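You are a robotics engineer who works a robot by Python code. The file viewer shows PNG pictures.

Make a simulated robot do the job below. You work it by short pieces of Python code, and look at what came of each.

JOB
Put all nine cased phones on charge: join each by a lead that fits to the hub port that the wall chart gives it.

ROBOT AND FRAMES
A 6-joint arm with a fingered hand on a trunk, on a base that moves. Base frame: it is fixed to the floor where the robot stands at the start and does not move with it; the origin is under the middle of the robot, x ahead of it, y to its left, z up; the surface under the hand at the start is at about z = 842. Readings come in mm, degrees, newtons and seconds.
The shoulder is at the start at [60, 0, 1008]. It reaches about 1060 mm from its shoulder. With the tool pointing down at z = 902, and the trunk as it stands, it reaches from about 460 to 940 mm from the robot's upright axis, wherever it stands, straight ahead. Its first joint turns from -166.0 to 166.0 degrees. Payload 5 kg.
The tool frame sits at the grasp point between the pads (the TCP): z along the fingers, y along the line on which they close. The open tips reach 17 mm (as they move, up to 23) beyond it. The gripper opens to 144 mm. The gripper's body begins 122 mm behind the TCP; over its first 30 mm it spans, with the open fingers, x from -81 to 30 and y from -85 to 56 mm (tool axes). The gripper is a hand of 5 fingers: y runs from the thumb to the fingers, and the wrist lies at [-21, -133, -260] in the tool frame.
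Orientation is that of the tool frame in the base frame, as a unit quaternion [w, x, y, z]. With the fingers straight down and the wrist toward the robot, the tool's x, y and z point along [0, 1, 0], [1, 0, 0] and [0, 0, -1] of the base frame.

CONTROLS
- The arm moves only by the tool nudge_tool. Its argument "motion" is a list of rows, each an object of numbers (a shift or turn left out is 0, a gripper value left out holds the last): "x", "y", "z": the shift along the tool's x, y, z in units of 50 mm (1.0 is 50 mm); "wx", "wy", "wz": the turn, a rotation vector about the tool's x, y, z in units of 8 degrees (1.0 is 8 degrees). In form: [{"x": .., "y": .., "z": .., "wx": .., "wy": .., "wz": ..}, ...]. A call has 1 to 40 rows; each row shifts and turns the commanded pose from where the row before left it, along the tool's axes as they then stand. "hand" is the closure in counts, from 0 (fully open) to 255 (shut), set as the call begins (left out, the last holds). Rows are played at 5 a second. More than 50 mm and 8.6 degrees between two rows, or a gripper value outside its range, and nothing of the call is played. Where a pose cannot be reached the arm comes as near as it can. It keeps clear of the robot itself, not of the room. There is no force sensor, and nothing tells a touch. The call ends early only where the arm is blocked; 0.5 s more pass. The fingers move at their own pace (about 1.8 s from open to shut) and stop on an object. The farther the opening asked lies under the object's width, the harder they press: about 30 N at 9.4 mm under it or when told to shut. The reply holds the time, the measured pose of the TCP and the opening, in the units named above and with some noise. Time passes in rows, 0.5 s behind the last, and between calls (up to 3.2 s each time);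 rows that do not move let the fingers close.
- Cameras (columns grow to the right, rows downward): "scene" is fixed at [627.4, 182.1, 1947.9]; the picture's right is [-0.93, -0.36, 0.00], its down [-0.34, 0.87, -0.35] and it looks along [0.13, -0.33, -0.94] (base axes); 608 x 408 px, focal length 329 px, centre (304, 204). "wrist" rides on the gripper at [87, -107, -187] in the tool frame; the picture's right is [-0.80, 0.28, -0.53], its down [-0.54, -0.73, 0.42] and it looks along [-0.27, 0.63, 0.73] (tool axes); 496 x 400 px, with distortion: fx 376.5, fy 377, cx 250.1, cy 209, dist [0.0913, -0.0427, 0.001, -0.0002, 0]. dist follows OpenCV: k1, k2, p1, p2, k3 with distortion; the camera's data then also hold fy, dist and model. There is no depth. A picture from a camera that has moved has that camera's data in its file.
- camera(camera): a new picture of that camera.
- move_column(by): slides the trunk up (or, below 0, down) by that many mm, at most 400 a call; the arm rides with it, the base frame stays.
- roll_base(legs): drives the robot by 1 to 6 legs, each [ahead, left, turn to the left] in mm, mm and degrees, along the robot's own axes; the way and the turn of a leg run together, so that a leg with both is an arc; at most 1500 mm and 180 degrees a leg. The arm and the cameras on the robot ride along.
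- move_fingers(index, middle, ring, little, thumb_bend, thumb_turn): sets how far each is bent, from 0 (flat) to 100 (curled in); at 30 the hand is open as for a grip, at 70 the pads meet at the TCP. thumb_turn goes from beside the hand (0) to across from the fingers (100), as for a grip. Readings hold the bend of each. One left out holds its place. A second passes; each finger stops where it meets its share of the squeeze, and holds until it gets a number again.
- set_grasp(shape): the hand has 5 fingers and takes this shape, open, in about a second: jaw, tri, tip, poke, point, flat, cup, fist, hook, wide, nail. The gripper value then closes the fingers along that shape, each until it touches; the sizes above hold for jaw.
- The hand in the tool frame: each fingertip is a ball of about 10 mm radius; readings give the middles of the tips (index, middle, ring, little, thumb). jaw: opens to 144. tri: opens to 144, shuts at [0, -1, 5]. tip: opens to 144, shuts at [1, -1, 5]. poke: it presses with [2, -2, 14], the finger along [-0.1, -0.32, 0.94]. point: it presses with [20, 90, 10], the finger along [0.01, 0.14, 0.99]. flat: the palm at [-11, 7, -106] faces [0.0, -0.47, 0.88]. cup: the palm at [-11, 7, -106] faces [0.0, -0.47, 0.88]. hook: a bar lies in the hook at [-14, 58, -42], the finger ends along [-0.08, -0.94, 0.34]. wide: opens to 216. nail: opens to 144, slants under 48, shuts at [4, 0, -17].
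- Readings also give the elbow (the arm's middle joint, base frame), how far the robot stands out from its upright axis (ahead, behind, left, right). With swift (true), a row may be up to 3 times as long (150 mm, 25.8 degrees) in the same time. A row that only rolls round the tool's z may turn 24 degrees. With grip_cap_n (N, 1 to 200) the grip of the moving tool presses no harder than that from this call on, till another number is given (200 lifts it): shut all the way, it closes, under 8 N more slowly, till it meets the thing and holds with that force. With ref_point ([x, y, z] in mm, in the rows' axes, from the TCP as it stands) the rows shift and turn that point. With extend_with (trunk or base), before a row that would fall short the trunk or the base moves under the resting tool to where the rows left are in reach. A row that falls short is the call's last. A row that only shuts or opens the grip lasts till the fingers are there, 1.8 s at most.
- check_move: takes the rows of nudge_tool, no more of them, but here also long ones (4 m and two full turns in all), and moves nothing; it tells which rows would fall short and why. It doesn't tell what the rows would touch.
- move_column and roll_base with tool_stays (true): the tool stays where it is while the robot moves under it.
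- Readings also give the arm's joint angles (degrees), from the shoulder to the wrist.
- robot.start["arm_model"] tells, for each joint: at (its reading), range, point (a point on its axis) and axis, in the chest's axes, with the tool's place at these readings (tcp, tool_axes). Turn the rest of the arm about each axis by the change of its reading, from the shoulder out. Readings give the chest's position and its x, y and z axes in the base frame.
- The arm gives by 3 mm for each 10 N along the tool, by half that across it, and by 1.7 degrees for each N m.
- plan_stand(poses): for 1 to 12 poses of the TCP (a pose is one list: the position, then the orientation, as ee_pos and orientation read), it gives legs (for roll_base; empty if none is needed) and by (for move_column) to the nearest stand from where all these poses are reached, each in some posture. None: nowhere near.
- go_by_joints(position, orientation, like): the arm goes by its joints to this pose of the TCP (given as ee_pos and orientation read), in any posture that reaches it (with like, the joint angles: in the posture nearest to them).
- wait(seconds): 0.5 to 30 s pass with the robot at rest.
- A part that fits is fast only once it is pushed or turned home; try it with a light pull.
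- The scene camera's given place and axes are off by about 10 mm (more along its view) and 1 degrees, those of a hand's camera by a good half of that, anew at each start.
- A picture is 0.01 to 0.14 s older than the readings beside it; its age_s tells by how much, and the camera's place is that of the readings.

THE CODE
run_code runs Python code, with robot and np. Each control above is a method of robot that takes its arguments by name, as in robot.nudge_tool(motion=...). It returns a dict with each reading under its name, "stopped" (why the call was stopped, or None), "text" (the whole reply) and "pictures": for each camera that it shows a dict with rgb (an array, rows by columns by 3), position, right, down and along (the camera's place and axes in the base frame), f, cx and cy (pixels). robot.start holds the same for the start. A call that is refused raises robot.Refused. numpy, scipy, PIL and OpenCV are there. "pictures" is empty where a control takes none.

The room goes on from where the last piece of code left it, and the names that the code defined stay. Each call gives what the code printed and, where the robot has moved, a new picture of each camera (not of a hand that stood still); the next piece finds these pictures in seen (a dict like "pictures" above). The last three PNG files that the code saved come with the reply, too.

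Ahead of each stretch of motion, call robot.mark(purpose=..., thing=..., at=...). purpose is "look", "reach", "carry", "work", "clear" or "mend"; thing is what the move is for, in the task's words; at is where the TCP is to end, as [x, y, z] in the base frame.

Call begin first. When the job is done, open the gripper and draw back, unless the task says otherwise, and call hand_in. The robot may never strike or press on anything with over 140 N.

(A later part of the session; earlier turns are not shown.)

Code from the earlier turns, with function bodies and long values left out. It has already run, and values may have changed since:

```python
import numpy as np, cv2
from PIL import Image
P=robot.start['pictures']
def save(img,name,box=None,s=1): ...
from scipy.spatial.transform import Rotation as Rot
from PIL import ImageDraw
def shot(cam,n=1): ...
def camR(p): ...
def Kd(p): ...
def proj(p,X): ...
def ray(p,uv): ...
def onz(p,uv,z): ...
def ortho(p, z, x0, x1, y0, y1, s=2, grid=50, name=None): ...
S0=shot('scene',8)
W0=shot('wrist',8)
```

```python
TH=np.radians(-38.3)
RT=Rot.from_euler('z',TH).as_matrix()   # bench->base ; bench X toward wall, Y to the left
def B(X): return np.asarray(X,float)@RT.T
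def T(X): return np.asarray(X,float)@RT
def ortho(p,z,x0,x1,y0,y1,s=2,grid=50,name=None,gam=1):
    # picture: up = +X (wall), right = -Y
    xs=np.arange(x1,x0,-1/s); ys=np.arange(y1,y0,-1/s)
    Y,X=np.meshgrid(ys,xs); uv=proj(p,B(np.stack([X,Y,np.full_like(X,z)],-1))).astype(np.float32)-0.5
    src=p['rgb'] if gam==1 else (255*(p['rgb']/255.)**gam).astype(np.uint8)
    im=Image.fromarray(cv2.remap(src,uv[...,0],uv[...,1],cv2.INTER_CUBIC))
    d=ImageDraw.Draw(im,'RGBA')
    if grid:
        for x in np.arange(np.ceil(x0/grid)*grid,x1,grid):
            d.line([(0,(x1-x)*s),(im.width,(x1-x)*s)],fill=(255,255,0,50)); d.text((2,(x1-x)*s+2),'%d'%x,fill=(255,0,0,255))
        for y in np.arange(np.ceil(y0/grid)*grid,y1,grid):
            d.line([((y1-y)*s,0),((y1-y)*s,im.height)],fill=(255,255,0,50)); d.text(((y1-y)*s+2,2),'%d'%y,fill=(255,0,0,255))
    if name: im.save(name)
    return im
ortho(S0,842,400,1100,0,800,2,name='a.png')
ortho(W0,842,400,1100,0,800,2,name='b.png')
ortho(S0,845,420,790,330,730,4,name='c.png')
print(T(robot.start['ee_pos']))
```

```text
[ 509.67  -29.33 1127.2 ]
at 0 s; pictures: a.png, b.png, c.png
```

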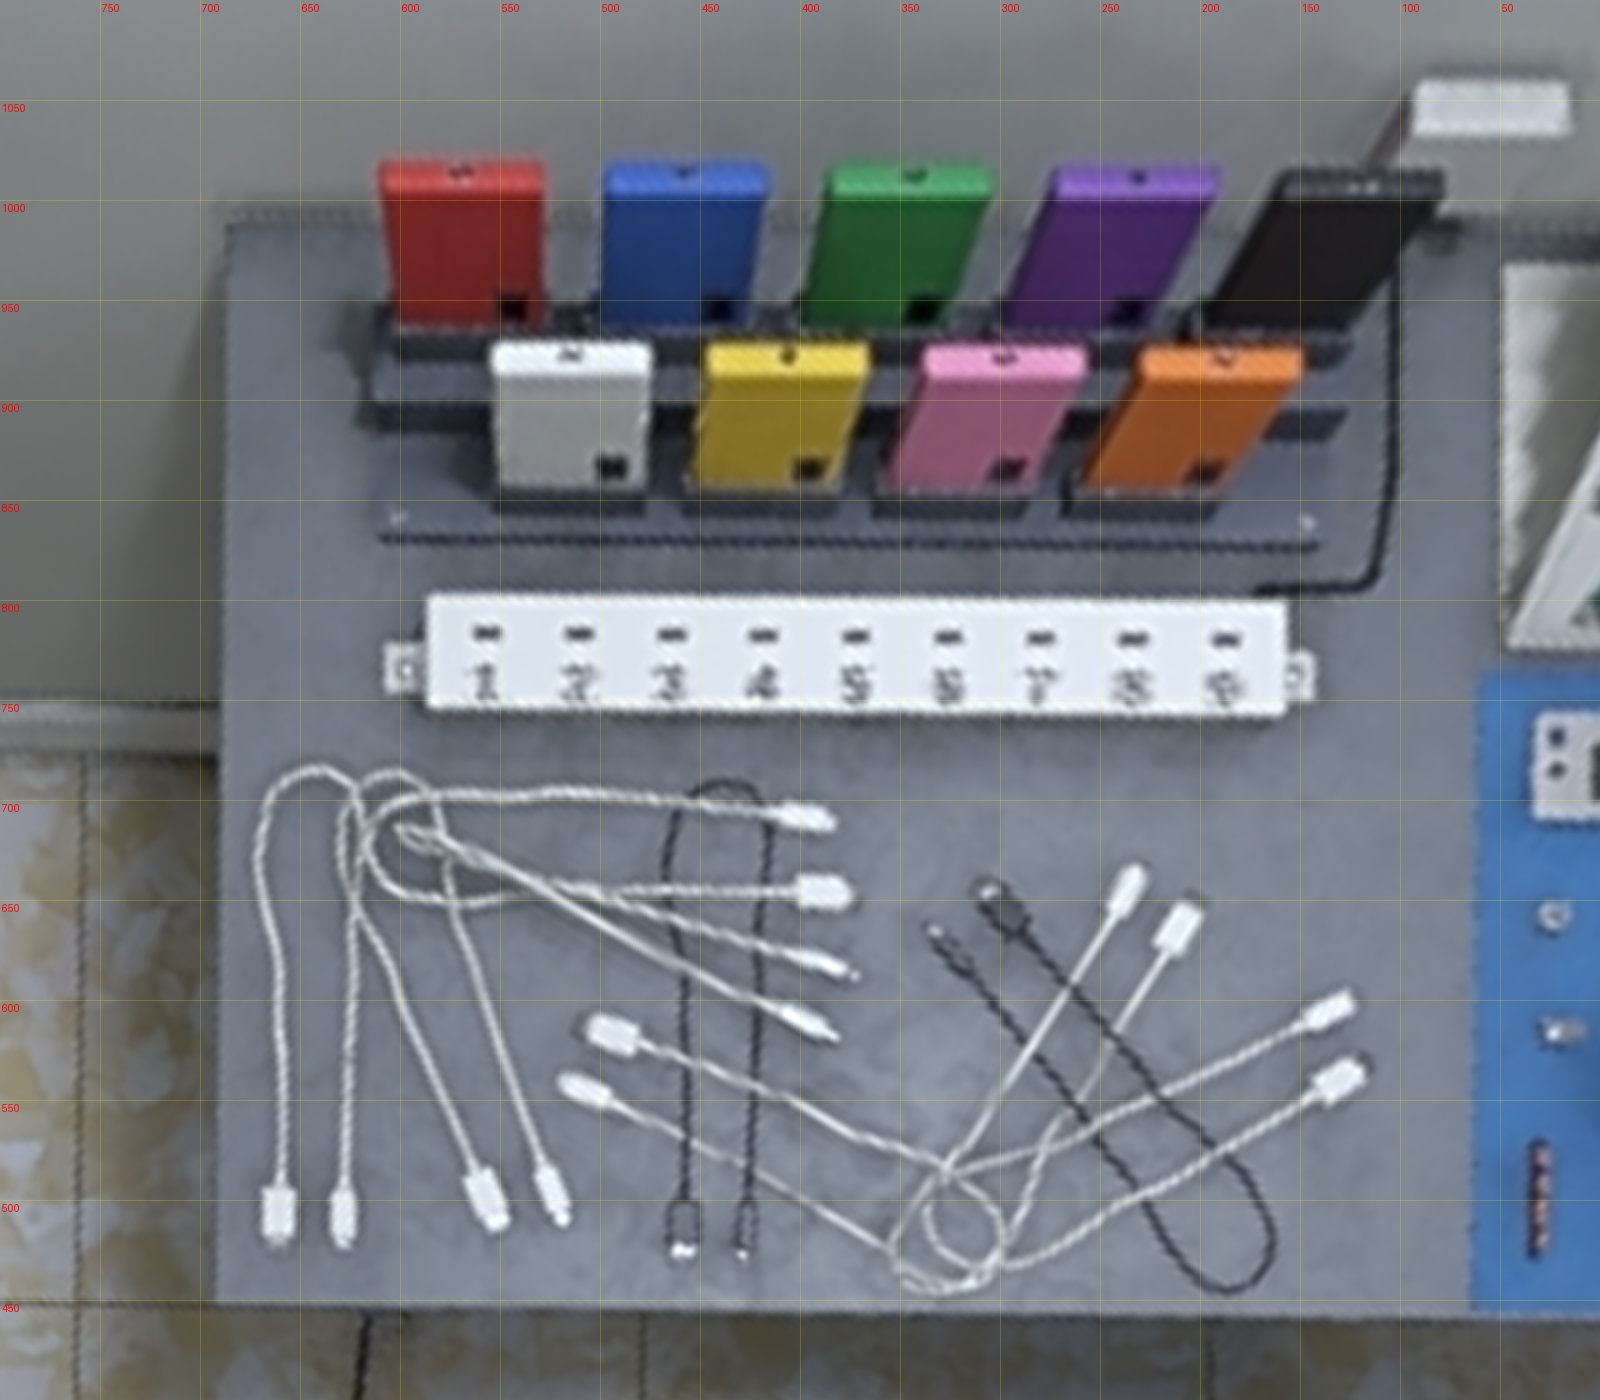

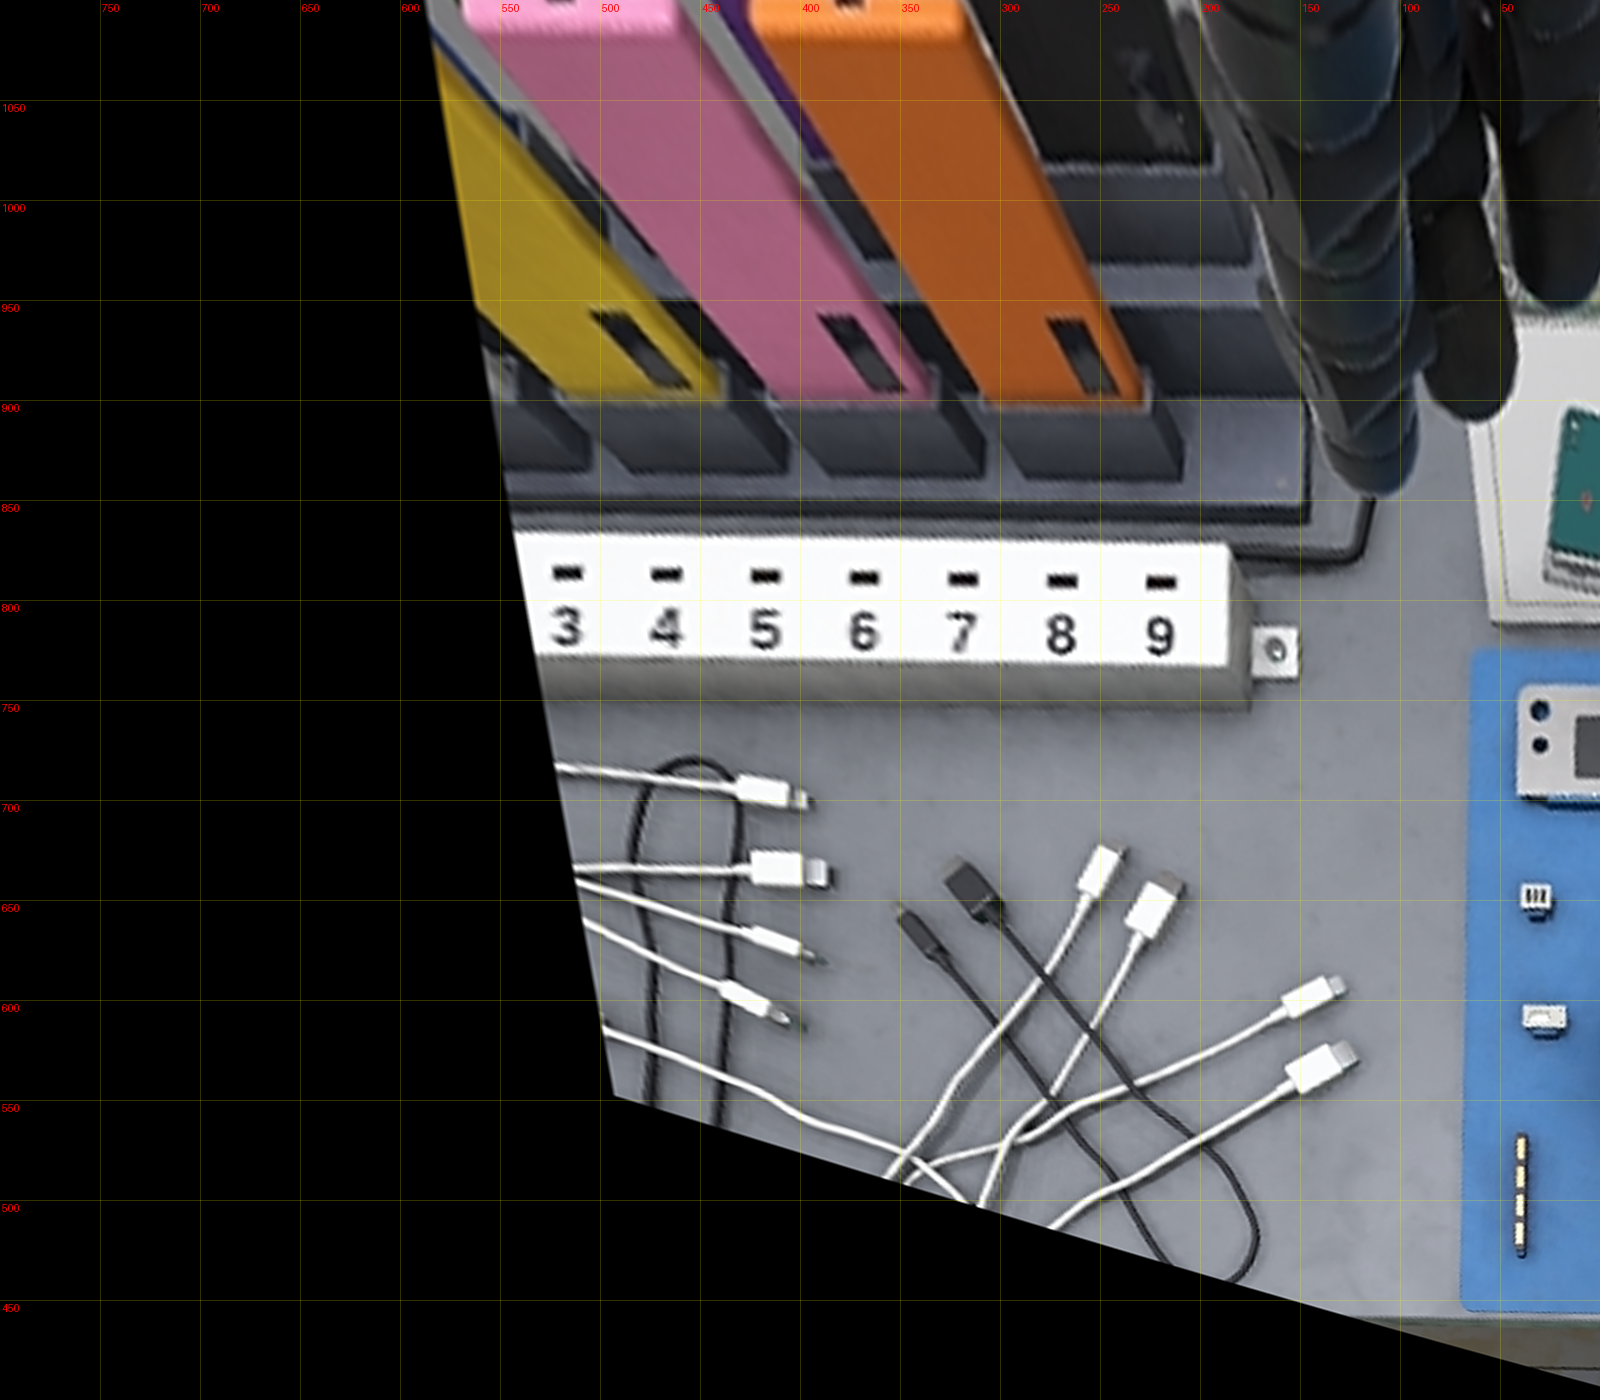

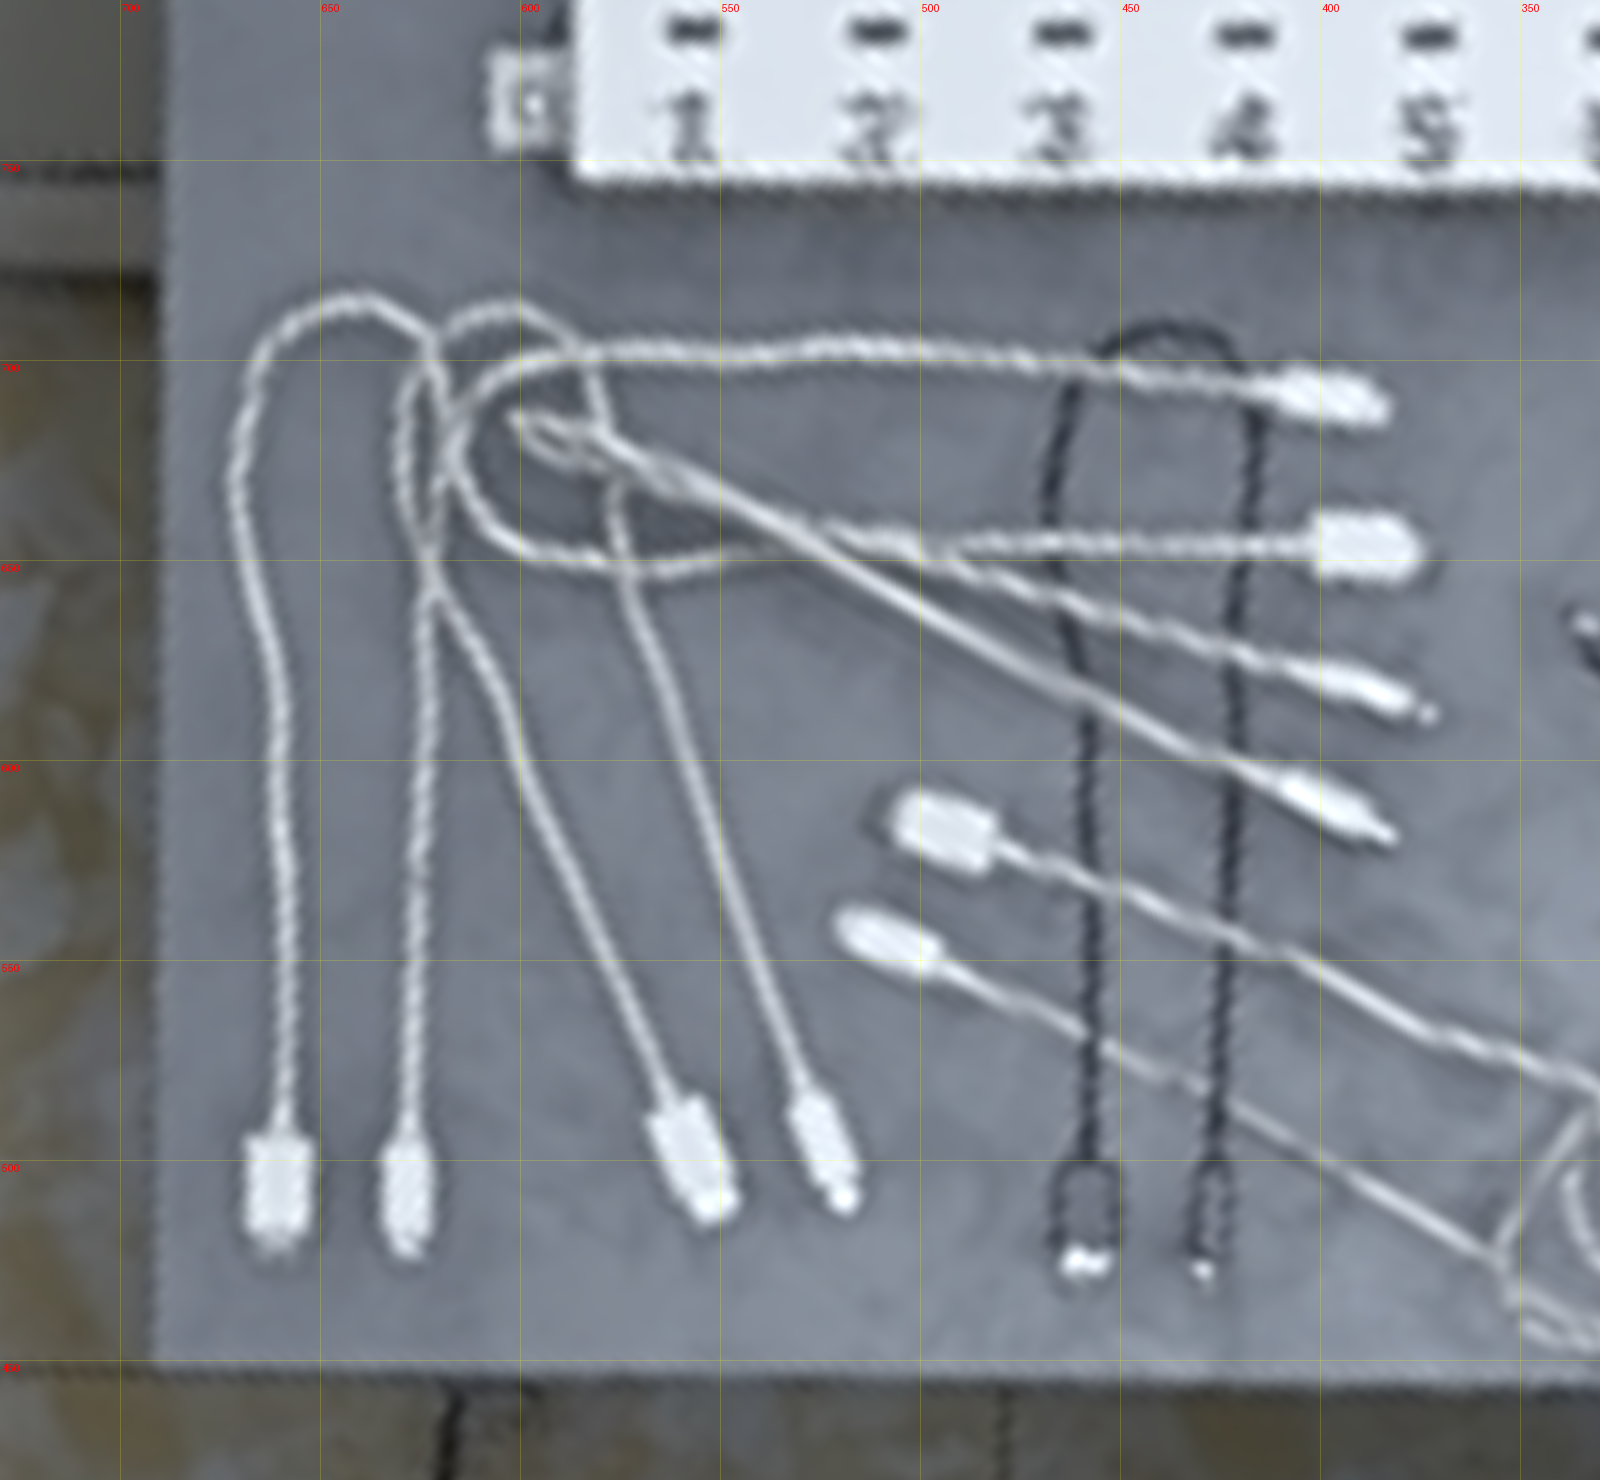

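```python
def zoom(p,box,s,name=None,gam=1,interp=cv2.INTER_CUBIC):
    a=p.get('f32',p['rgb']).astype(np.float32)[box[1]:box[3],box[0]:box[2]]
    a=cv2.resize(a,None,fx=s,fy=s,interpolation=interp)
    a=(255*(np.clip(a,0,255)/255)**gam).astype(np.uint8)
    im=Image.fromarray(a)
    if name: im.save(name)
    return im
zoom(W0,(30,20,170,235),7,'a.png')
zoom(W0,(230,0,360,110),11,'b.png',gam=.8)
zoom(S0,(190,112,330,205),11,'c.png',gam=.8)
for i in range(4):
    p=robot.camera(camera='wrist')['pictures']['wrist']; print(p['position'],p['along']*100,p['age_s'])
print(robot.check_move(motion=[{'x':1.0}]))
```

```text
[ 274.9 -250.8 1314.7] [ 62.69 -26.73 -73.18] 0.032
[ 274.9 -250.8 1314.7] [ 62.69 -26.73 -73.18] 0.032
[ 274.9 -250.8 1314.7] [ 62.69 -26.73 -73.18] 0.032
[ 274.9 -250.8 1314.7] [ 62.69 -26.73 -73.18] 0.032
{'stopped': None, 'text': 'every row is in reach\nfingertips at the last pose, as now bent (base frame): [[463.0, -278.0, 1122.0], [464.0, -303.0, 1121.0], [465.0, -326.0, 1127.0], [462.0, -348.0, 1153.0], [299.0, -287.0, 1124.0]]', 'every row is in reach': '', 'fingertips at the last pose, as now bent (base frame)': [[463.0, -278.0, 1122.0], [464.0, -303.0, 1121.0], [465.0, -326.0, 1127.0], [462.0, -348.0, 1153.0], [299.0, -287.0, 1124.0]], 'pictures': {}}
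at 0 s; pictures: scene, wrist, a.png, b.png, c.png
```

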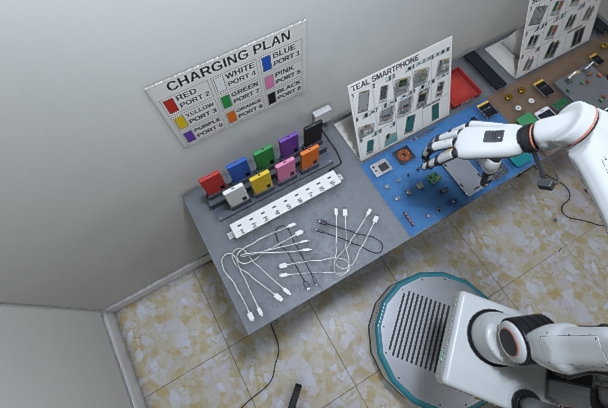

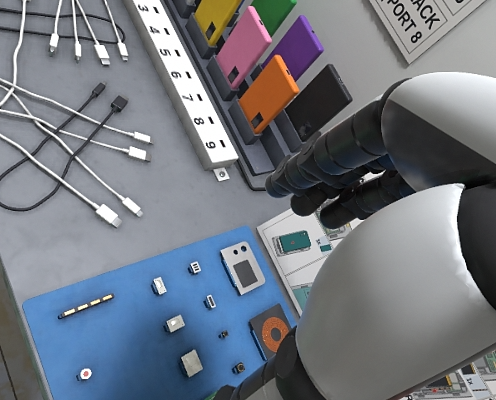

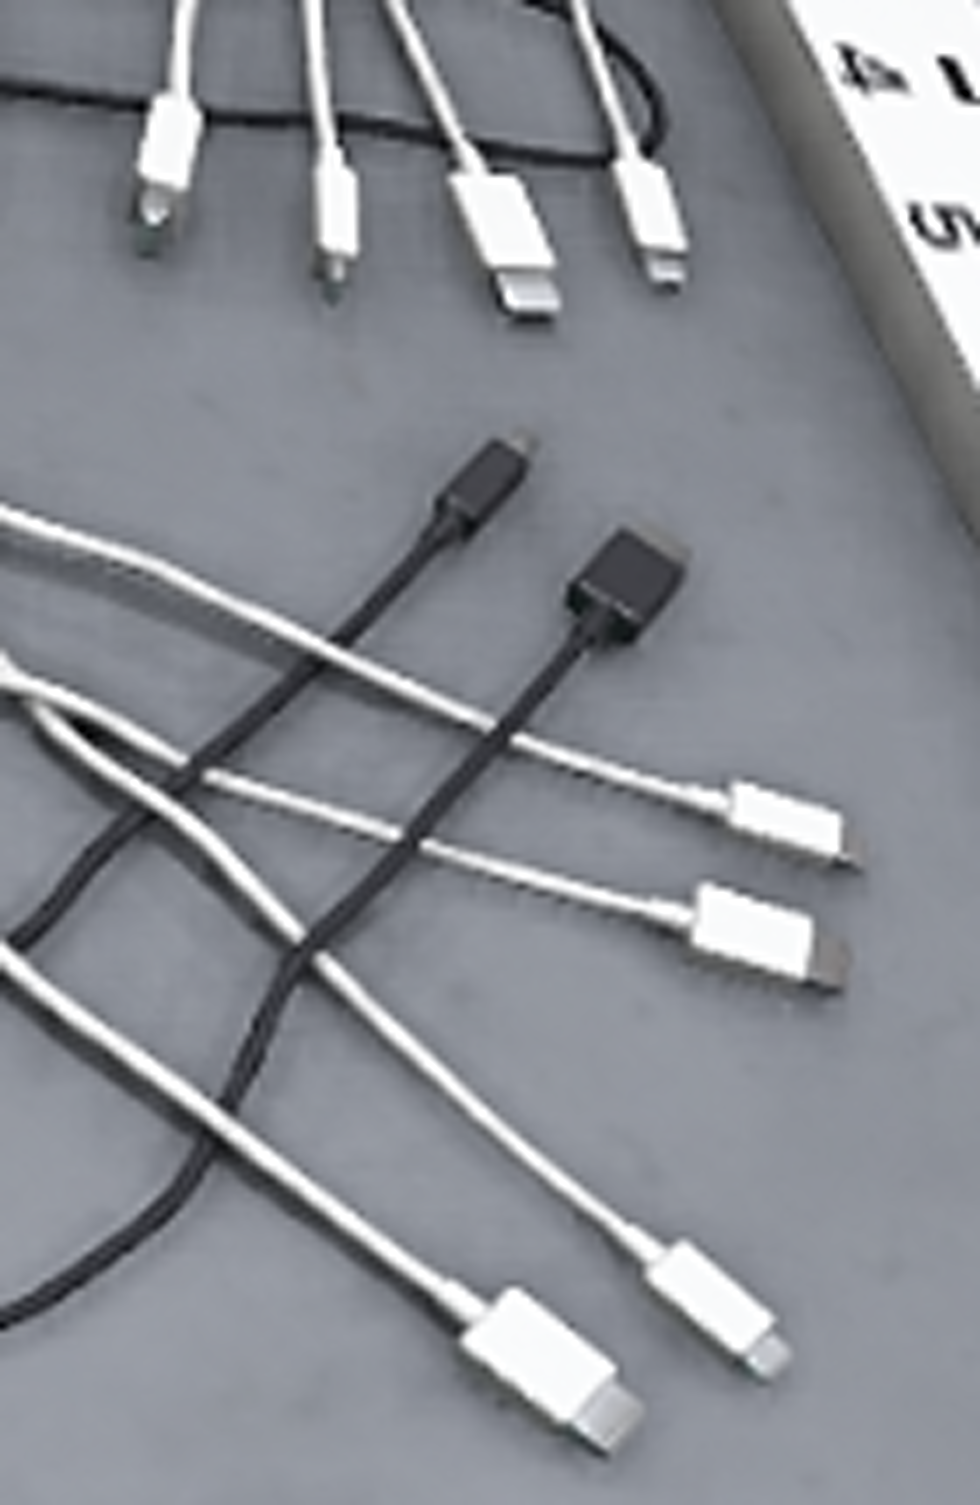

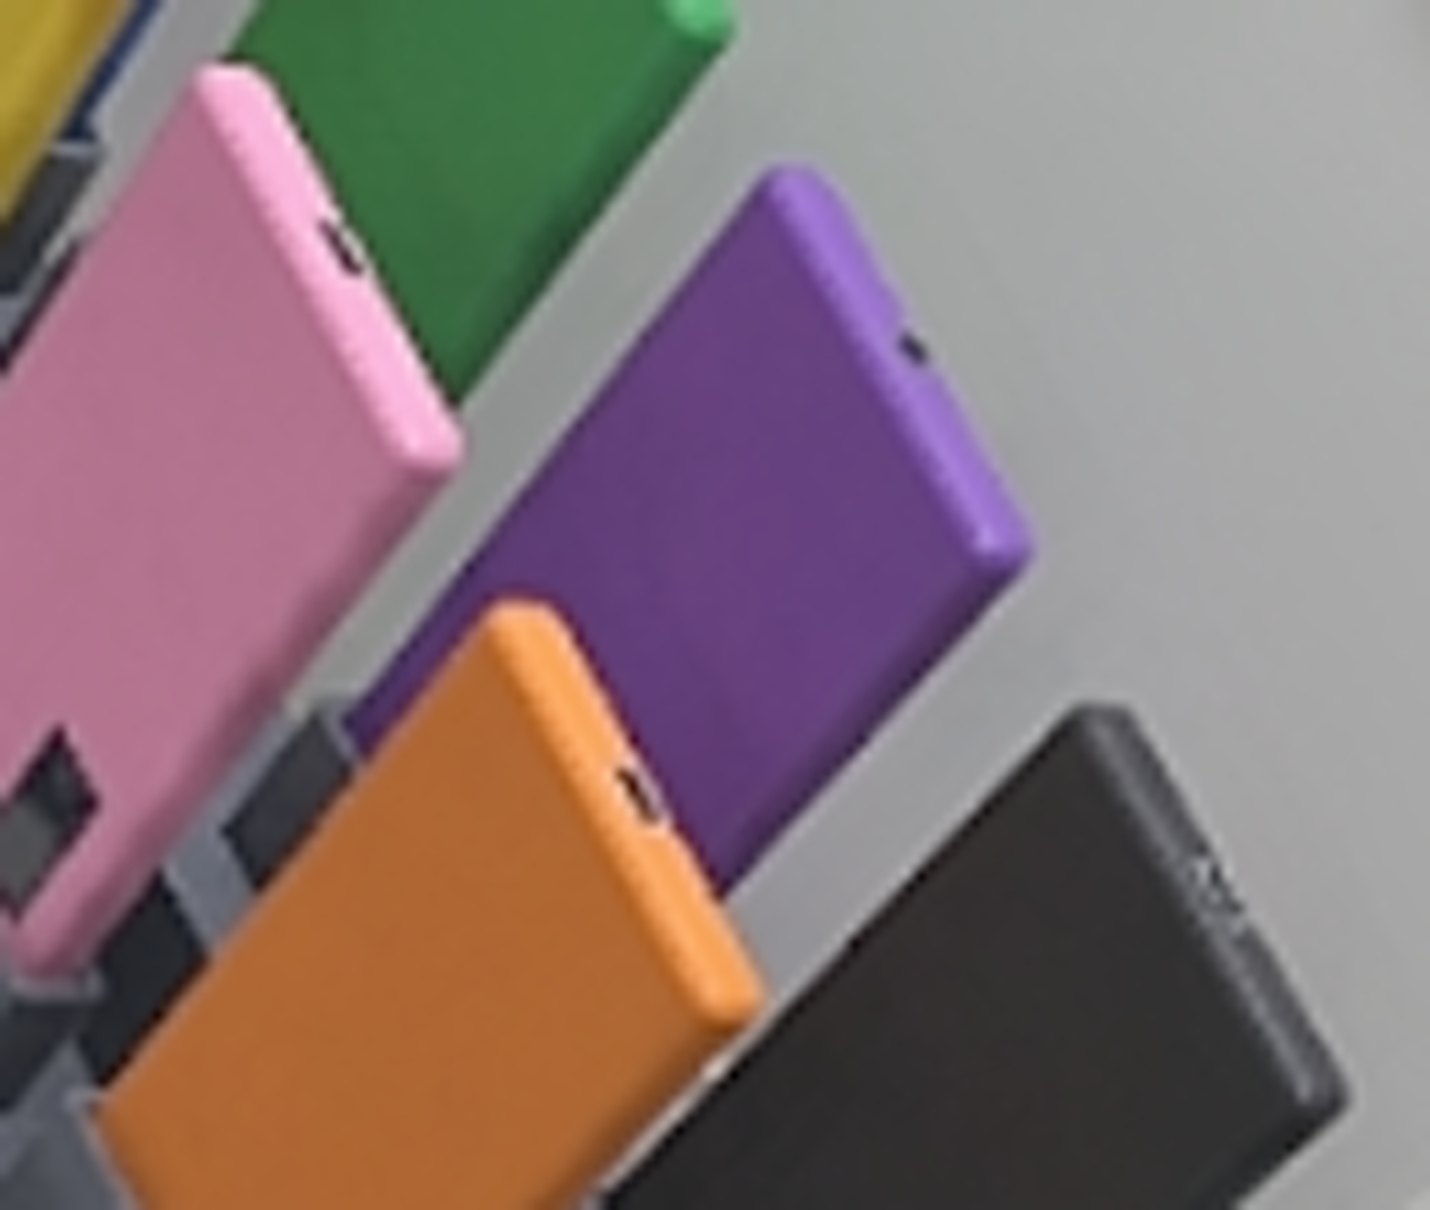

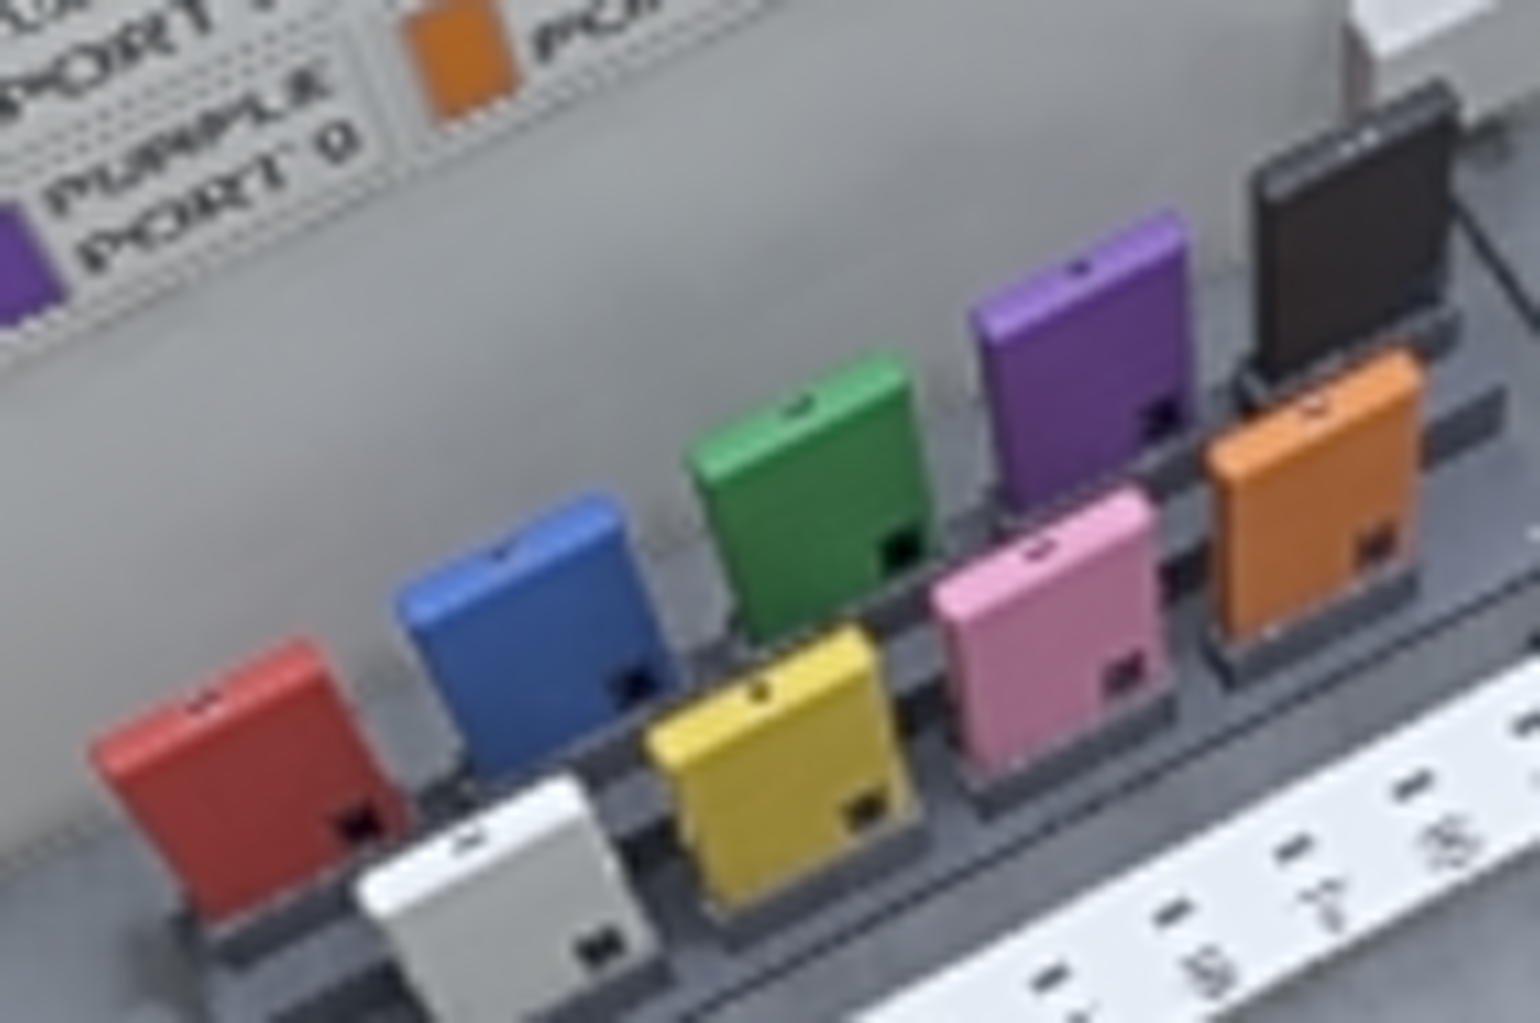

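```python
def tri(views):
    A=np.zeros((3,3)); b=np.zeros(3); L=[]
    for p,uv in views:
        v=ray(p,np.array(uv,float)); M=np.eye(3)-np.outer(v,v); A+=M; b+=M@p['position']; L.append((M,p['position']))
    X=np.linalg.solve(A,b); return X,[round(float(np.linalg.norm(M@(X-c))),2) for M,c in L]
for n,s,w in [('orange',(190+1312/11,112+410/11),(230+645/11,795/11)),('pink',(190+1040/11,112+548/11),(230+345/11,247/11)),('purple',(190+1078/11,112+268/11),(230+912/11,348/11)),('black',(190+1358/11,112+138/11),(230+1218/11,895/11)),('p9',(180+895/6,130+286/6),(668/3,430/3)),('p3',(180+497/6,130+497/6),(468/3,30/3)),('L8A',(180+1175/6,130+535/6),(320/3,643/3))]:
    X,e=tri([(S0,s),(W0,w)]); print(n,T(X),e)
for n,uv in [('cord0',(272,326)),('cord1',(278,355)),('cord2',(268,385)),('cord3',(244,406)),('leg',(298,386)),('leg2',(292,406)),('corner',(106,312)),('wall2',(140,406)),('wall1',(208,258)),('basefront',(372,330))]:
    print(n,T(onz(S0,np.array(uv,float),0)))
AM=robot.start['arm_model']
Q0=np.array(AM['at']); JP=np.array(AM['point']); JA=np.array(AM['axis']); JR=np.array(AM['range']); IDX=[0,1,3,4,5,6]
TCP0=np.array(AM['tcp']); TA0=np.array(AM['tool_axes']).T
u_,_,vt_=np.linalg.svd(TA0); TA0=u_@vt_
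def rv(a,t):
    K=np.array([[0,-a[2],a[1]],[a[2],0,-a[0]],[-a[1],a[0],0]]); return np.eye(3)+np.sin(t)*K+(1-np.cos(t))*K@K
def fk(q,full=False):
    R=np.eye(3); t=np.zeros(3); pts=[]; axs=[]
    for i in IDX:
        a=JA[i]/np.linalg.norm(JA[i]); pts.append(R@JP[i]+t); axs.append(R@a)
        Ri=rv(a,np.radians(q[i]-Q0[i])); t=t+R@(JP[i]-Ri@JP[i]); R=R@Ri
    p=R@TCP0+t; Rr=R@TA0
    return (p,Rr,np.array(pts),np.array(axs)) if full else (p,Rr)
def ik(p,R,q0,it=60):
    q=np.array(q0,float)
    for k in range(it):
        pc,Rc,pts,axs=fk(q,True)
        e=np.r_[p-pc,Rot.from_matrix(R@Rc.T).as_rotvec()*300]
        if np.linalg.norm(e)<.05: return q,0.
        J=np.r_[np.cross(axs,pc-pts).T,axs.T*300]
        dq=np.linalg.solve(J.T@J+np.eye(6)*25,J.T@e); dq*=min(1,.4/np.abs(dq).max())
        q[IDX]+=np.degrees(dq); q=np.clip(q,JR[:,0],JR[:,1])
    return q,float(np.linalg.norm(e))
print(fk(Q0,True))
a=robot.camera(camera='wrist')['pictures']['wrist']['rgb'].astype(float); b=robot.camera(camera='wrist')['pictures']['wrist']['rgb'].astype(float); print(np.std(a-b))
```

```text
orange [ 843.98  237.19 1005.66] [3.78, 3.78]
pink [ 844.04  330.25 1006.84] [3.33, 3.33]
purple [ 900.71  283.07 1042.43] [3.65, 3.65]
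black [ 897.89  189.28 1041.82] [4.03, 4.03]
p9 [767.28 198.76 884.13] [2.52, 2.52]
p3 [769.35 465.61 886.36] [2.36, 2.36]
L8A [557.48 136.68 858.56] [0.66, 0.66]
cord0 [476.83 680.76   0.  ]
cord1 [331.35 723.05   0.  ]
cord2 [232.44 837.6    0.  ]
cord3 [210.89 989.32   0.  ]
leg [148.52 704.34   0.  ]
leg2 [ 85.52 776.61   0.  ]
corner [1016.92 1451.46    0.  ]
wall2 [ 482.52 1450.2    -0.  ]
wall1 [1004.84  827.81    0.  ]
basefront [177.56 213.84   0.  ]
(array([ 381.4, -336.5,  119.6]), array([[ 0.,  1., -0.],
       [ 1., -0., -0.],
       [-0.,  0., -1.]]), array([[  59.9,    0.3, -171.4],
       [  59.8,    0.4,    0.3],
       [  56.6,    6.6,  356.1],
       [ 118.3, -110.8,  390.3],
       [ 248.1, -357.6,  379.8],
       [ 290.2, -357.6,  323.9]]), array([[ 0.  , -0.  , -1.  ],
       [ 0.89,  0.47,  0.  ],
       [ 0.89,  0.47,  0.  ],
       [ 0.47, -0.88, -0.04],
       [ 0.99, -0.05,  0.12],
       [ 0.6 , -0.  , -0.8 ]]))
4.766227837244136
at 0 s; pictures: none, as the robot has not moved
```

```python
UP=np.array([0,0,1.])
def Rpick(h,a=45):
    h=np.radians(h); a=np.radians(a); p=np.array([np.cos(h),np.sin(h),0])
    x=np.cos(a)*p+np.sin(a)*UP; z=np.sin(a)*p-np.cos(a)*UP
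    return np.c_[x,np.cross(z,x),z]
def Rins(a=45):
    a=np.radians(a); X=np.array([1.,0,0])
    x=-np.cos(a)*UP-np.sin(a)*X; z=-np.sin(a)*UP+np.cos(a)*X
    return np.c_[x,np.cross(z,x),z]
def tochest(P,R,st):   # bench pose -> chest frame; st=(X,Y,heading in bench deg,chest z)
    Rb=Rot.from_euler('z',st[2],degrees=True).as_matrix()
    return Rb.T@(np.array(P,float)-[st[0],st[1],st[3]]),Rb.T@R
def fromchest(P,st):
    Rb=Rot.from_euler('z',st[2],degrees=True).as_matrix(); return P@Rb.T+[st[0],st[1],st[3]]
def allik(P,R,st,n=30,seed=0):
    rng=np.random.default_rng(seed); p,r=tochest(P,R,st); out=[]
    for i in range(n):
        q0=np.array([-np.degrees(np.arctan2(p[1],p[0]-60)),20,0,90,*rng.uniform(-160,160,3)])
        q,e=ik(p,r,q0)
        if e==0 and not any(np.abs(q-o).max()<2 for o in out): out.append(q)
    return out
plugs={'L1A':(495,660,180),'L2A':(500,557,-160),'L3s':(691,397,-97),'L3A':(654,388,-92),'L4b':(589,398,-115),'L5A':(487,459,180),'L6A':(583,493,70),'L7A':(637,212,-30),'L8A':(560,130,-65),'L9A':(645,298,38)}
poses={k:((v[0],v[1],852),Rpick(v[2])) for k,v in plugs.items()}
poses.update({'hub1':((772,555,895),Rins()),'hub9':((772,195,895),Rins()),'red':((900,565,1055),Rins()),'black':((900,185,1055),Rins()),'orange':((845,235,1020),Rins())})
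st=(60,280,0,1100)
for k,(P_,R_) in poses.items():
    s=allik(P_,R_,st,14); print(k)
    for q in s: print('    ',q.round(0),fromchest(fk(q,True)[2][[2,4,5]],st).round(0).tolist())
```

```text
L1A
     [-23.  53.   0.  82. -99. -94. 130.] [[401.0, 401.0, 1282.0], [694.0, 527.0, 1021.0], [654.0, 569.0, 981.0]]
     [ -23.   53.    0.   82.   24.   94. -106.] [[401.0, 401.0, 1282.0], [694.0, 527.0, 1021.0], [654.0, 569.0, 981.0]]
L2A
     [ -20.   57.    0.   75.   -1.  114. -126.] [[418.0, 387.0, 1262.0], [733.0, 500.0, 1021.0], [681.0, 526.0, 981.0]]
     [ -20.   57.    0.   75. -106. -114.  130.] [[418.0, 387.0, 1262.0], [733.0, 500.0, 1021.0], [681.0, 526.0, 981.0]]
L3s
L3A
L4b
L5A
     [  -5.   46.    0.   95. -109. -100.  119.] [[401.0, 303.0, 1318.0], [686.0, 326.0, 1021.0], [646.0, 368.0, 981.0]]
     [  -5.   46.    0.   95.   10.  100. -122.] [[401.0, 303.0, 1318.0], [686.0, 326.0, 1021.0], [646.0, 368.0, 981.0]]
L6A
L7A
     [-20.  33.   0. 122. 132. -73.  50.] [[333.0, 356.0, 1375.0], [531.0, 427.0, 1021.0], [545.0, 371.0, 981.0]]
     [ -20.   33.    0.  122.  -89.   73. -170.] [[333.0, 356.0, 1375.0], [531.0, 427.0, 1021.0], [545.0, 371.0, 981.0]]
L8A
     [-10.  37.   0. 113. 159. -88.  59.] [[362.0, 324.0, 1357.0], [597.0, 367.0, 1021.0], [575.0, 313.0, 981.0]]
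L9A
     [ -0.  21.   0. 147.  24. -52.  70.] [[286.0, 281.0, 1415.0], [406.0, 281.0, 1021.0], [463.0, 272.0, 981.0]]
hub1
     [-16.  30.   0. 110. -58. -32.  -6.] [[324.0, 340.0, 1386.0], [603.0, 422.0, 1094.0], [643.0, 464.0, 1054.0]]
     [-16.  30.   0. 110. 106.  32. 157.] [[324.0, 340.0, 1386.0], [603.0, 422.0, 1094.0], [643.0, 464.0, 1054.0]]
hub9
     [ 24.  33.   0. 105. -86. -62.  10.] [[327.0, 187.0, 1374.0], [603.0, 62.0, 1094.0], [643.0, 104.0, 1054.0]]
     [ 24.  33.   0. 105.  60.  62. 156.] [[327.0, 187.0, 1374.0], [603.0, 62.0, 1094.0], [643.0, 104.0, 1054.0]]
red
     [ -14.   35.    0.   77.   50.   37. -143.] [[347.0, 337.0, 1369.0], [731.0, 432.0, 1254.0], [771.0, 474.0, 1214.0]]
     [ -14.   35.    0.   77. -112.  -37.   56.] [[347.0, 337.0, 1369.0], [731.0, 432.0, 1254.0], [771.0, 474.0, 1214.0]]
black
     [  21.   39.    0.   70. -100.  -72.   47.] [[356.0, 192.0, 1351.0], [731.0, 52.0, 1254.0], [771.0, 94.0, 1214.0]]
orange
     [ 18.  30.   0.  90. -96. -63.  34.] [[318.0, 217.0, 1389.0], [676.0, 102.0, 1219.0], [716.0, 144.0, 1179.0]]
at 0 s; pictures: none, as the robot has not moved
```

```python
import itertools,time
def margin(q): return float(np.min(np.minimum(q-JR[:,0],JR[:,1]-q)[IDX]))
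def best(P,R,st,br=-1):
    p,r=tochest(P,R,st); bq=None
    for w in ([-90,-70,20],[-100,-100,120],[150,-80,50],[20,-50,70],[-150,-90,150],[100,-90,-60]):
        q0=np.array([-np.degrees(np.arctan2(p[1],p[0]-60)),35,0,95,*w],float)
        q,e=ik(p,r,q0,30)
        if e==0 and 12<abs(q[5])<150: return q
    return None
t0=time.time()
for X,Y,Z in itertools.product((-40,30,100),(200,300,400),(1008,1150)):
    st=(X,Y,38.3,Z)
    print(st,'fail:',[k for k,(P_,R_) in poses.items() if best(P_,R_,st) is None])
print(time.time()-t0)
```

```text
(-40, 200, 38.3, 1008) fail: ['L2A', 'L3s', 'L3A', 'L4b', 'L8A', 'red', 'black']
(-40, 200, 38.3, 1150) fail: ['L2A', 'L3s', 'L3A', 'L4b', 'L8A']
(-40, 300, 38.3, 1008) fail: ['L2A', 'L3s', 'L3A', 'L4b', 'red', 'black']
(-40, 300, 38.3, 1150) fail: ['L3s', 'L3A', 'L4b', 'black']
(-40, 400, 38.3, 1008) fail: ['L2A', 'L3s', 'L3A', 'L4b', 'black', 'orange']
(-40, 400, 38.3, 1150) fail: ['L3s', 'L3A', 'L4b', 'black']
(30, 200, 38.3, 1008) fail: ['L3s', 'L3A', 'L4b', 'L8A']
(30, 200, 38.3, 1150) fail: ['L3s', 'L3A', 'L4b']
(30, 300, 38.3, 1008) fail: ['L3s', 'L3A', 'L4b']
(30, 300, 38.3, 1150) fail: ['L3s', 'L3A', 'L4b']
(30, 400, 38.3, 1008) fail: ['L3s', 'L3A', 'L4b', 'black']
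(30, 400, 38.3, 1150) fail: ['L3s']
(100, 200, 38.3, 1008) fail: ['L3s', 'L3A', 'L4b', 'L6A', 'L8A', 'L9A']
(100, 200, 38.3, 1150) fail: ['L3s', 'L3A', 'L9A']
(100, 300, 38.3, 1008) fail: ['L3s', 'L3A', 'L4b', 'L6A', 'L9A']
(100, 300, 38.3, 1150) fail: ['L3s', 'L6A', 'L9A']
(100, 400, 38.3, 1008) fail: ['L3s', 'L6A']
(100, 400, 38.3, 1150) fail: ['L6A']
14.374354839324951
at 0 s; pictures: none, as the robot has not moved
```

```python
LOG=[]
def q2R(q): return Rot.from_quat([q[1],q[2],q[3],q[0]]).as_matrix()
def pose(r): return T(r['ee_pos']),RT.T@q2R(r['orientation'])
def show(r,keys=('t','stopped','gripper_width','bend','joint angles')):
    global LAST
    LAST=r; LOG.append({k:v for k,v in r.items() if k!='pictures'})
    P_,R_=pose(r); print('TCP',P_.round(1),*[f"{k}={r.get(k)}" for k in keys])
def mark(purpose,thing,P): robot.mark(purpose=purpose,thing=thing,at=[float(round(v,1)) for v in B(P)])
d=B([40,335,0])
mark('reach','leads',T(robot.start['ee_pos'])+[40,335,0])
r=robot.roll_base(legs=[[float(d[0]),float(d[1]),0]]); show(r); print(r['text'])
W1=shot('wrist',8)
r=robot.move_column(by=140,tool_stays=True); show(r); print(r['text'])
W2=shot('wrist',8)
print(W1['position'],W2['position'])
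zoom(W2,(0,0,496,400),3,'a.png')
```

```text
TCP [ 549.5  304.5 1126. ] t=6.6 stopped=stopped in leg 1: the robot was blocked (the scanner: something stands in the base's way); the commanded pose is now the measured one gripper_width=143.9 bend=[30.0, 30.0, 30.0, 30.0, 30.0, 97.0] joint angles=[62.3, -7.4, 0.0, 99.6, 9.3, 85.4, -93.2]
t: 6.6
ee_pos: [619.9, -101.6, 1126.0]
orientation: [0.0, 0.705, 0.709, 0.0]
gripper_width: 143.9
shape: jaw
bend: [30.0, 30.0, 30.0, 30.0, 30.0, 97.0]
fingertips: [[9.2, 81.0, 4.6], [-16.4, 82.5, 5.3], [-39.1, 82.8, -0.2], [-61.3, 80.3, -26.3], [1.2, -82.5, 3.2]]
joint angles: [62.3, -7.4, 0.0, 99.6, 9.3, 85.4, -93.2]
elbow: [294.8, 240.1, 1363.9]
trunk travel left (down, up): [-417.0, 173.0]
robot x, y, heading: [236.5, 235.4, 0.2]
stands out: [490.0, 319.0, 319.0, 426.0]
chest position: [236.3, 234.0, 1007.9]
chest axes: [[1.0, 0.0055, -0.0002], [-0.0055, 1.0, 0.0004], [0.0002, -0.0004, 1.0]]
stopped in leg 1: the robot was blocked (the scanner: something stands in the base's way); the commanded pose is now the measured one
TCP [ 549.6  304.  1127. ] t=9.3 stopped=None gripper_width=143.9 bend=[30.0, 30.0, 30.0, 30.0, 30.0, 97.0] joint angles=[62.2, -4.7, 0.0, 116.6, 22.0, 65.8, -99.5]
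t: 9.3
ee_pos: [619.7, -102.1, 1127.0]
orientation: [-0.001, 0.705, 0.709, 0.001]
gripper_width: 143.9
shape: jaw
bend: [30.0, 30.0, 30.0, 30.0, 30.0, 97.0]
fingertips: [[9.2, 81.0, 4.6], [-16.4, 82.5, 5.3], [-39.1, 82.8, -0.2], [-61.3, 80.3, -26.3], [1.2, -82.5, 3.2]]
joint angles: [62.2, -4.7, 0.0, 116.6, 22.0, 65.8, -99.5]
elbow: [302.8, 231.0, 1506.3]
trunk travel left (down, up): [-557.0, 33.0]
robot x, y, heading: [236.5, 235.5, 0.2]
stands out: [490.0, 319.0, 319.0, 426.0]
chest position: [236.7, 232.9, 1147.9]
chest axes: [[1.0, 0.0055, -0.0002], [-0.0055, 1.0, 0.0004], [0.0002, -0.0004, 1.0]]
[ 511.2  -15.1 1315.2] [ 512.5  -15.8 1314.8]
at 9 s; pictures: scene, wrist, a.png
```

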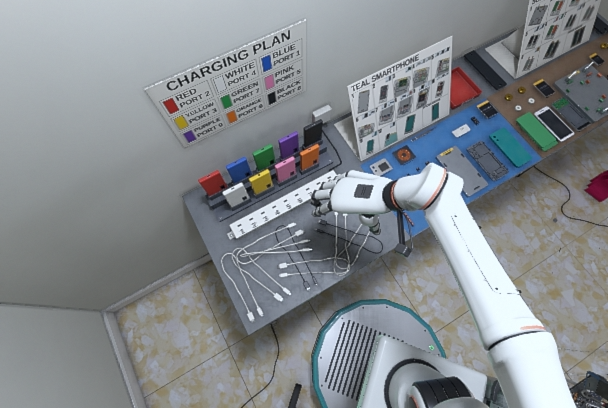

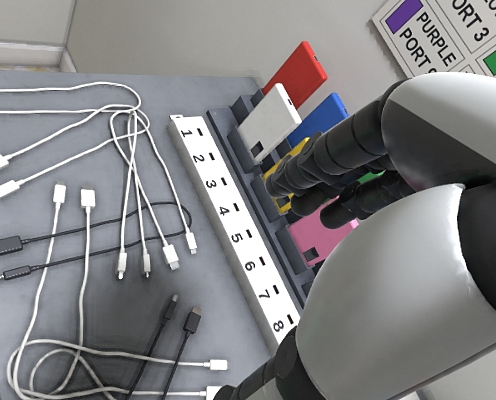

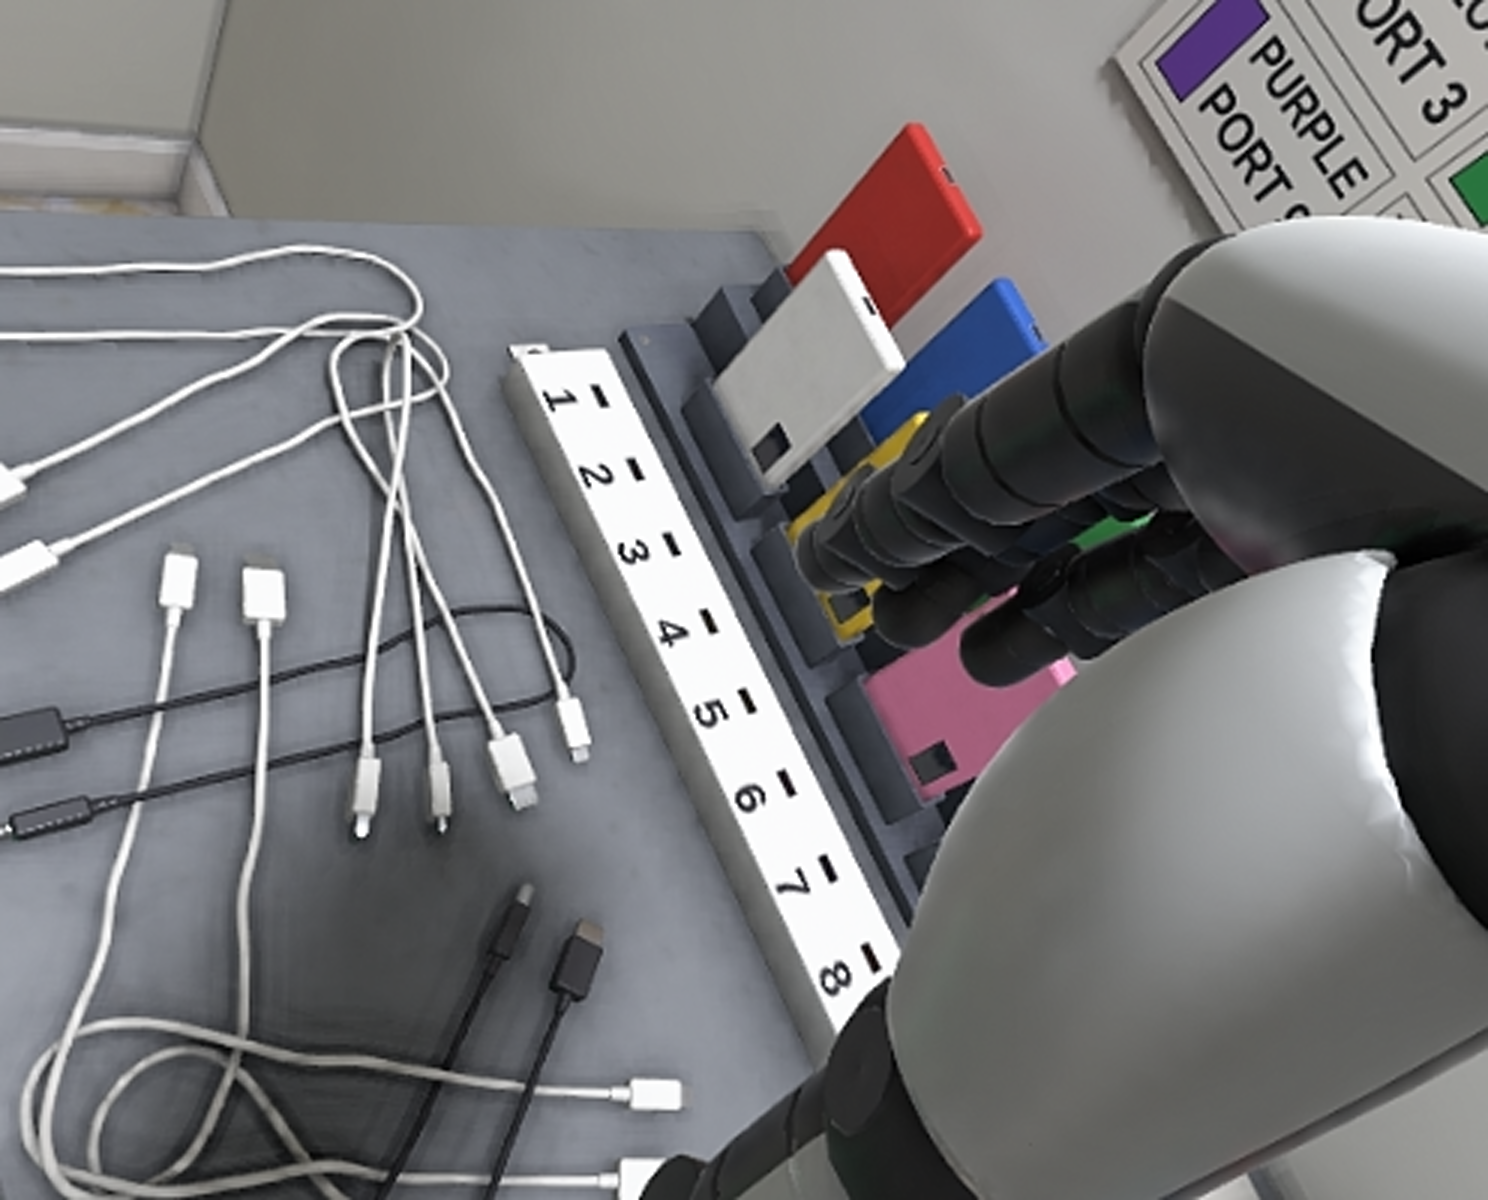

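```python
W2=shot('wrist',24)
zoom(W2,(0,170,220,345),7,'a.png')
zoom(W2,(60,70,210,200),10,'b.png')
def blob(p,uv,rad=7,dark=True):
    g=p['f32'].mean(2); x,y=int(uv[0]),int(uv[1]); w=g[y-rad:y+rad+1,x-rad:x+rad+1]
    bg=np.percentile(w,75 if dark else 25); m=np.clip((bg-w) if dark else (w-bg),0,None); m=np.clip(m-.15*m.max(),0,None)
    yy,xx=np.mgrid[y-rad:y+rad+1,x-rad:x+rad+1]; return np.array([(m*xx).sum(),(m*yy).sum()])/m.sum()+.5
h0={3:(468,30),4:(500,94),5:(532,158),6:(566,224),7:(599,292),8:(632,360),9:(668,430)}
h2={1:(599,396),2:(635,470),3:(671,545),4:(708,622),5:(746,702),6:(786,783),7:(828,868),8:(870,957)}
H0={k:blob(W0,np.array(v)/3,5) for k,v in h0.items()}; H2={k:blob(W2,np.array(v)/3,5) for k,v in h2.items()}
for k in range(3,9):
    X,e=tri([(W0,H0[k]),(W2,H2[k])]); print(k,T(X),e)
ortho(W2,850,440,760,150,700,3,name='c.png')
```

```text
3 [772.98 466.58 885.13] [0.26, 0.26]
4 [772.24 421.62 885.12] [0.3, 0.3]
5 [771.32 376.53 885.34] [0.25, 0.25]
6 [770.53 331.67 885.33] [0.27, 0.27]
7 [769.78 286.63 885.43] [0.26, 0.26]
8 [768.87 241.54 885.52] [0.24, 0.24]
at 9 s; pictures: a.png, b.png, c.png
```

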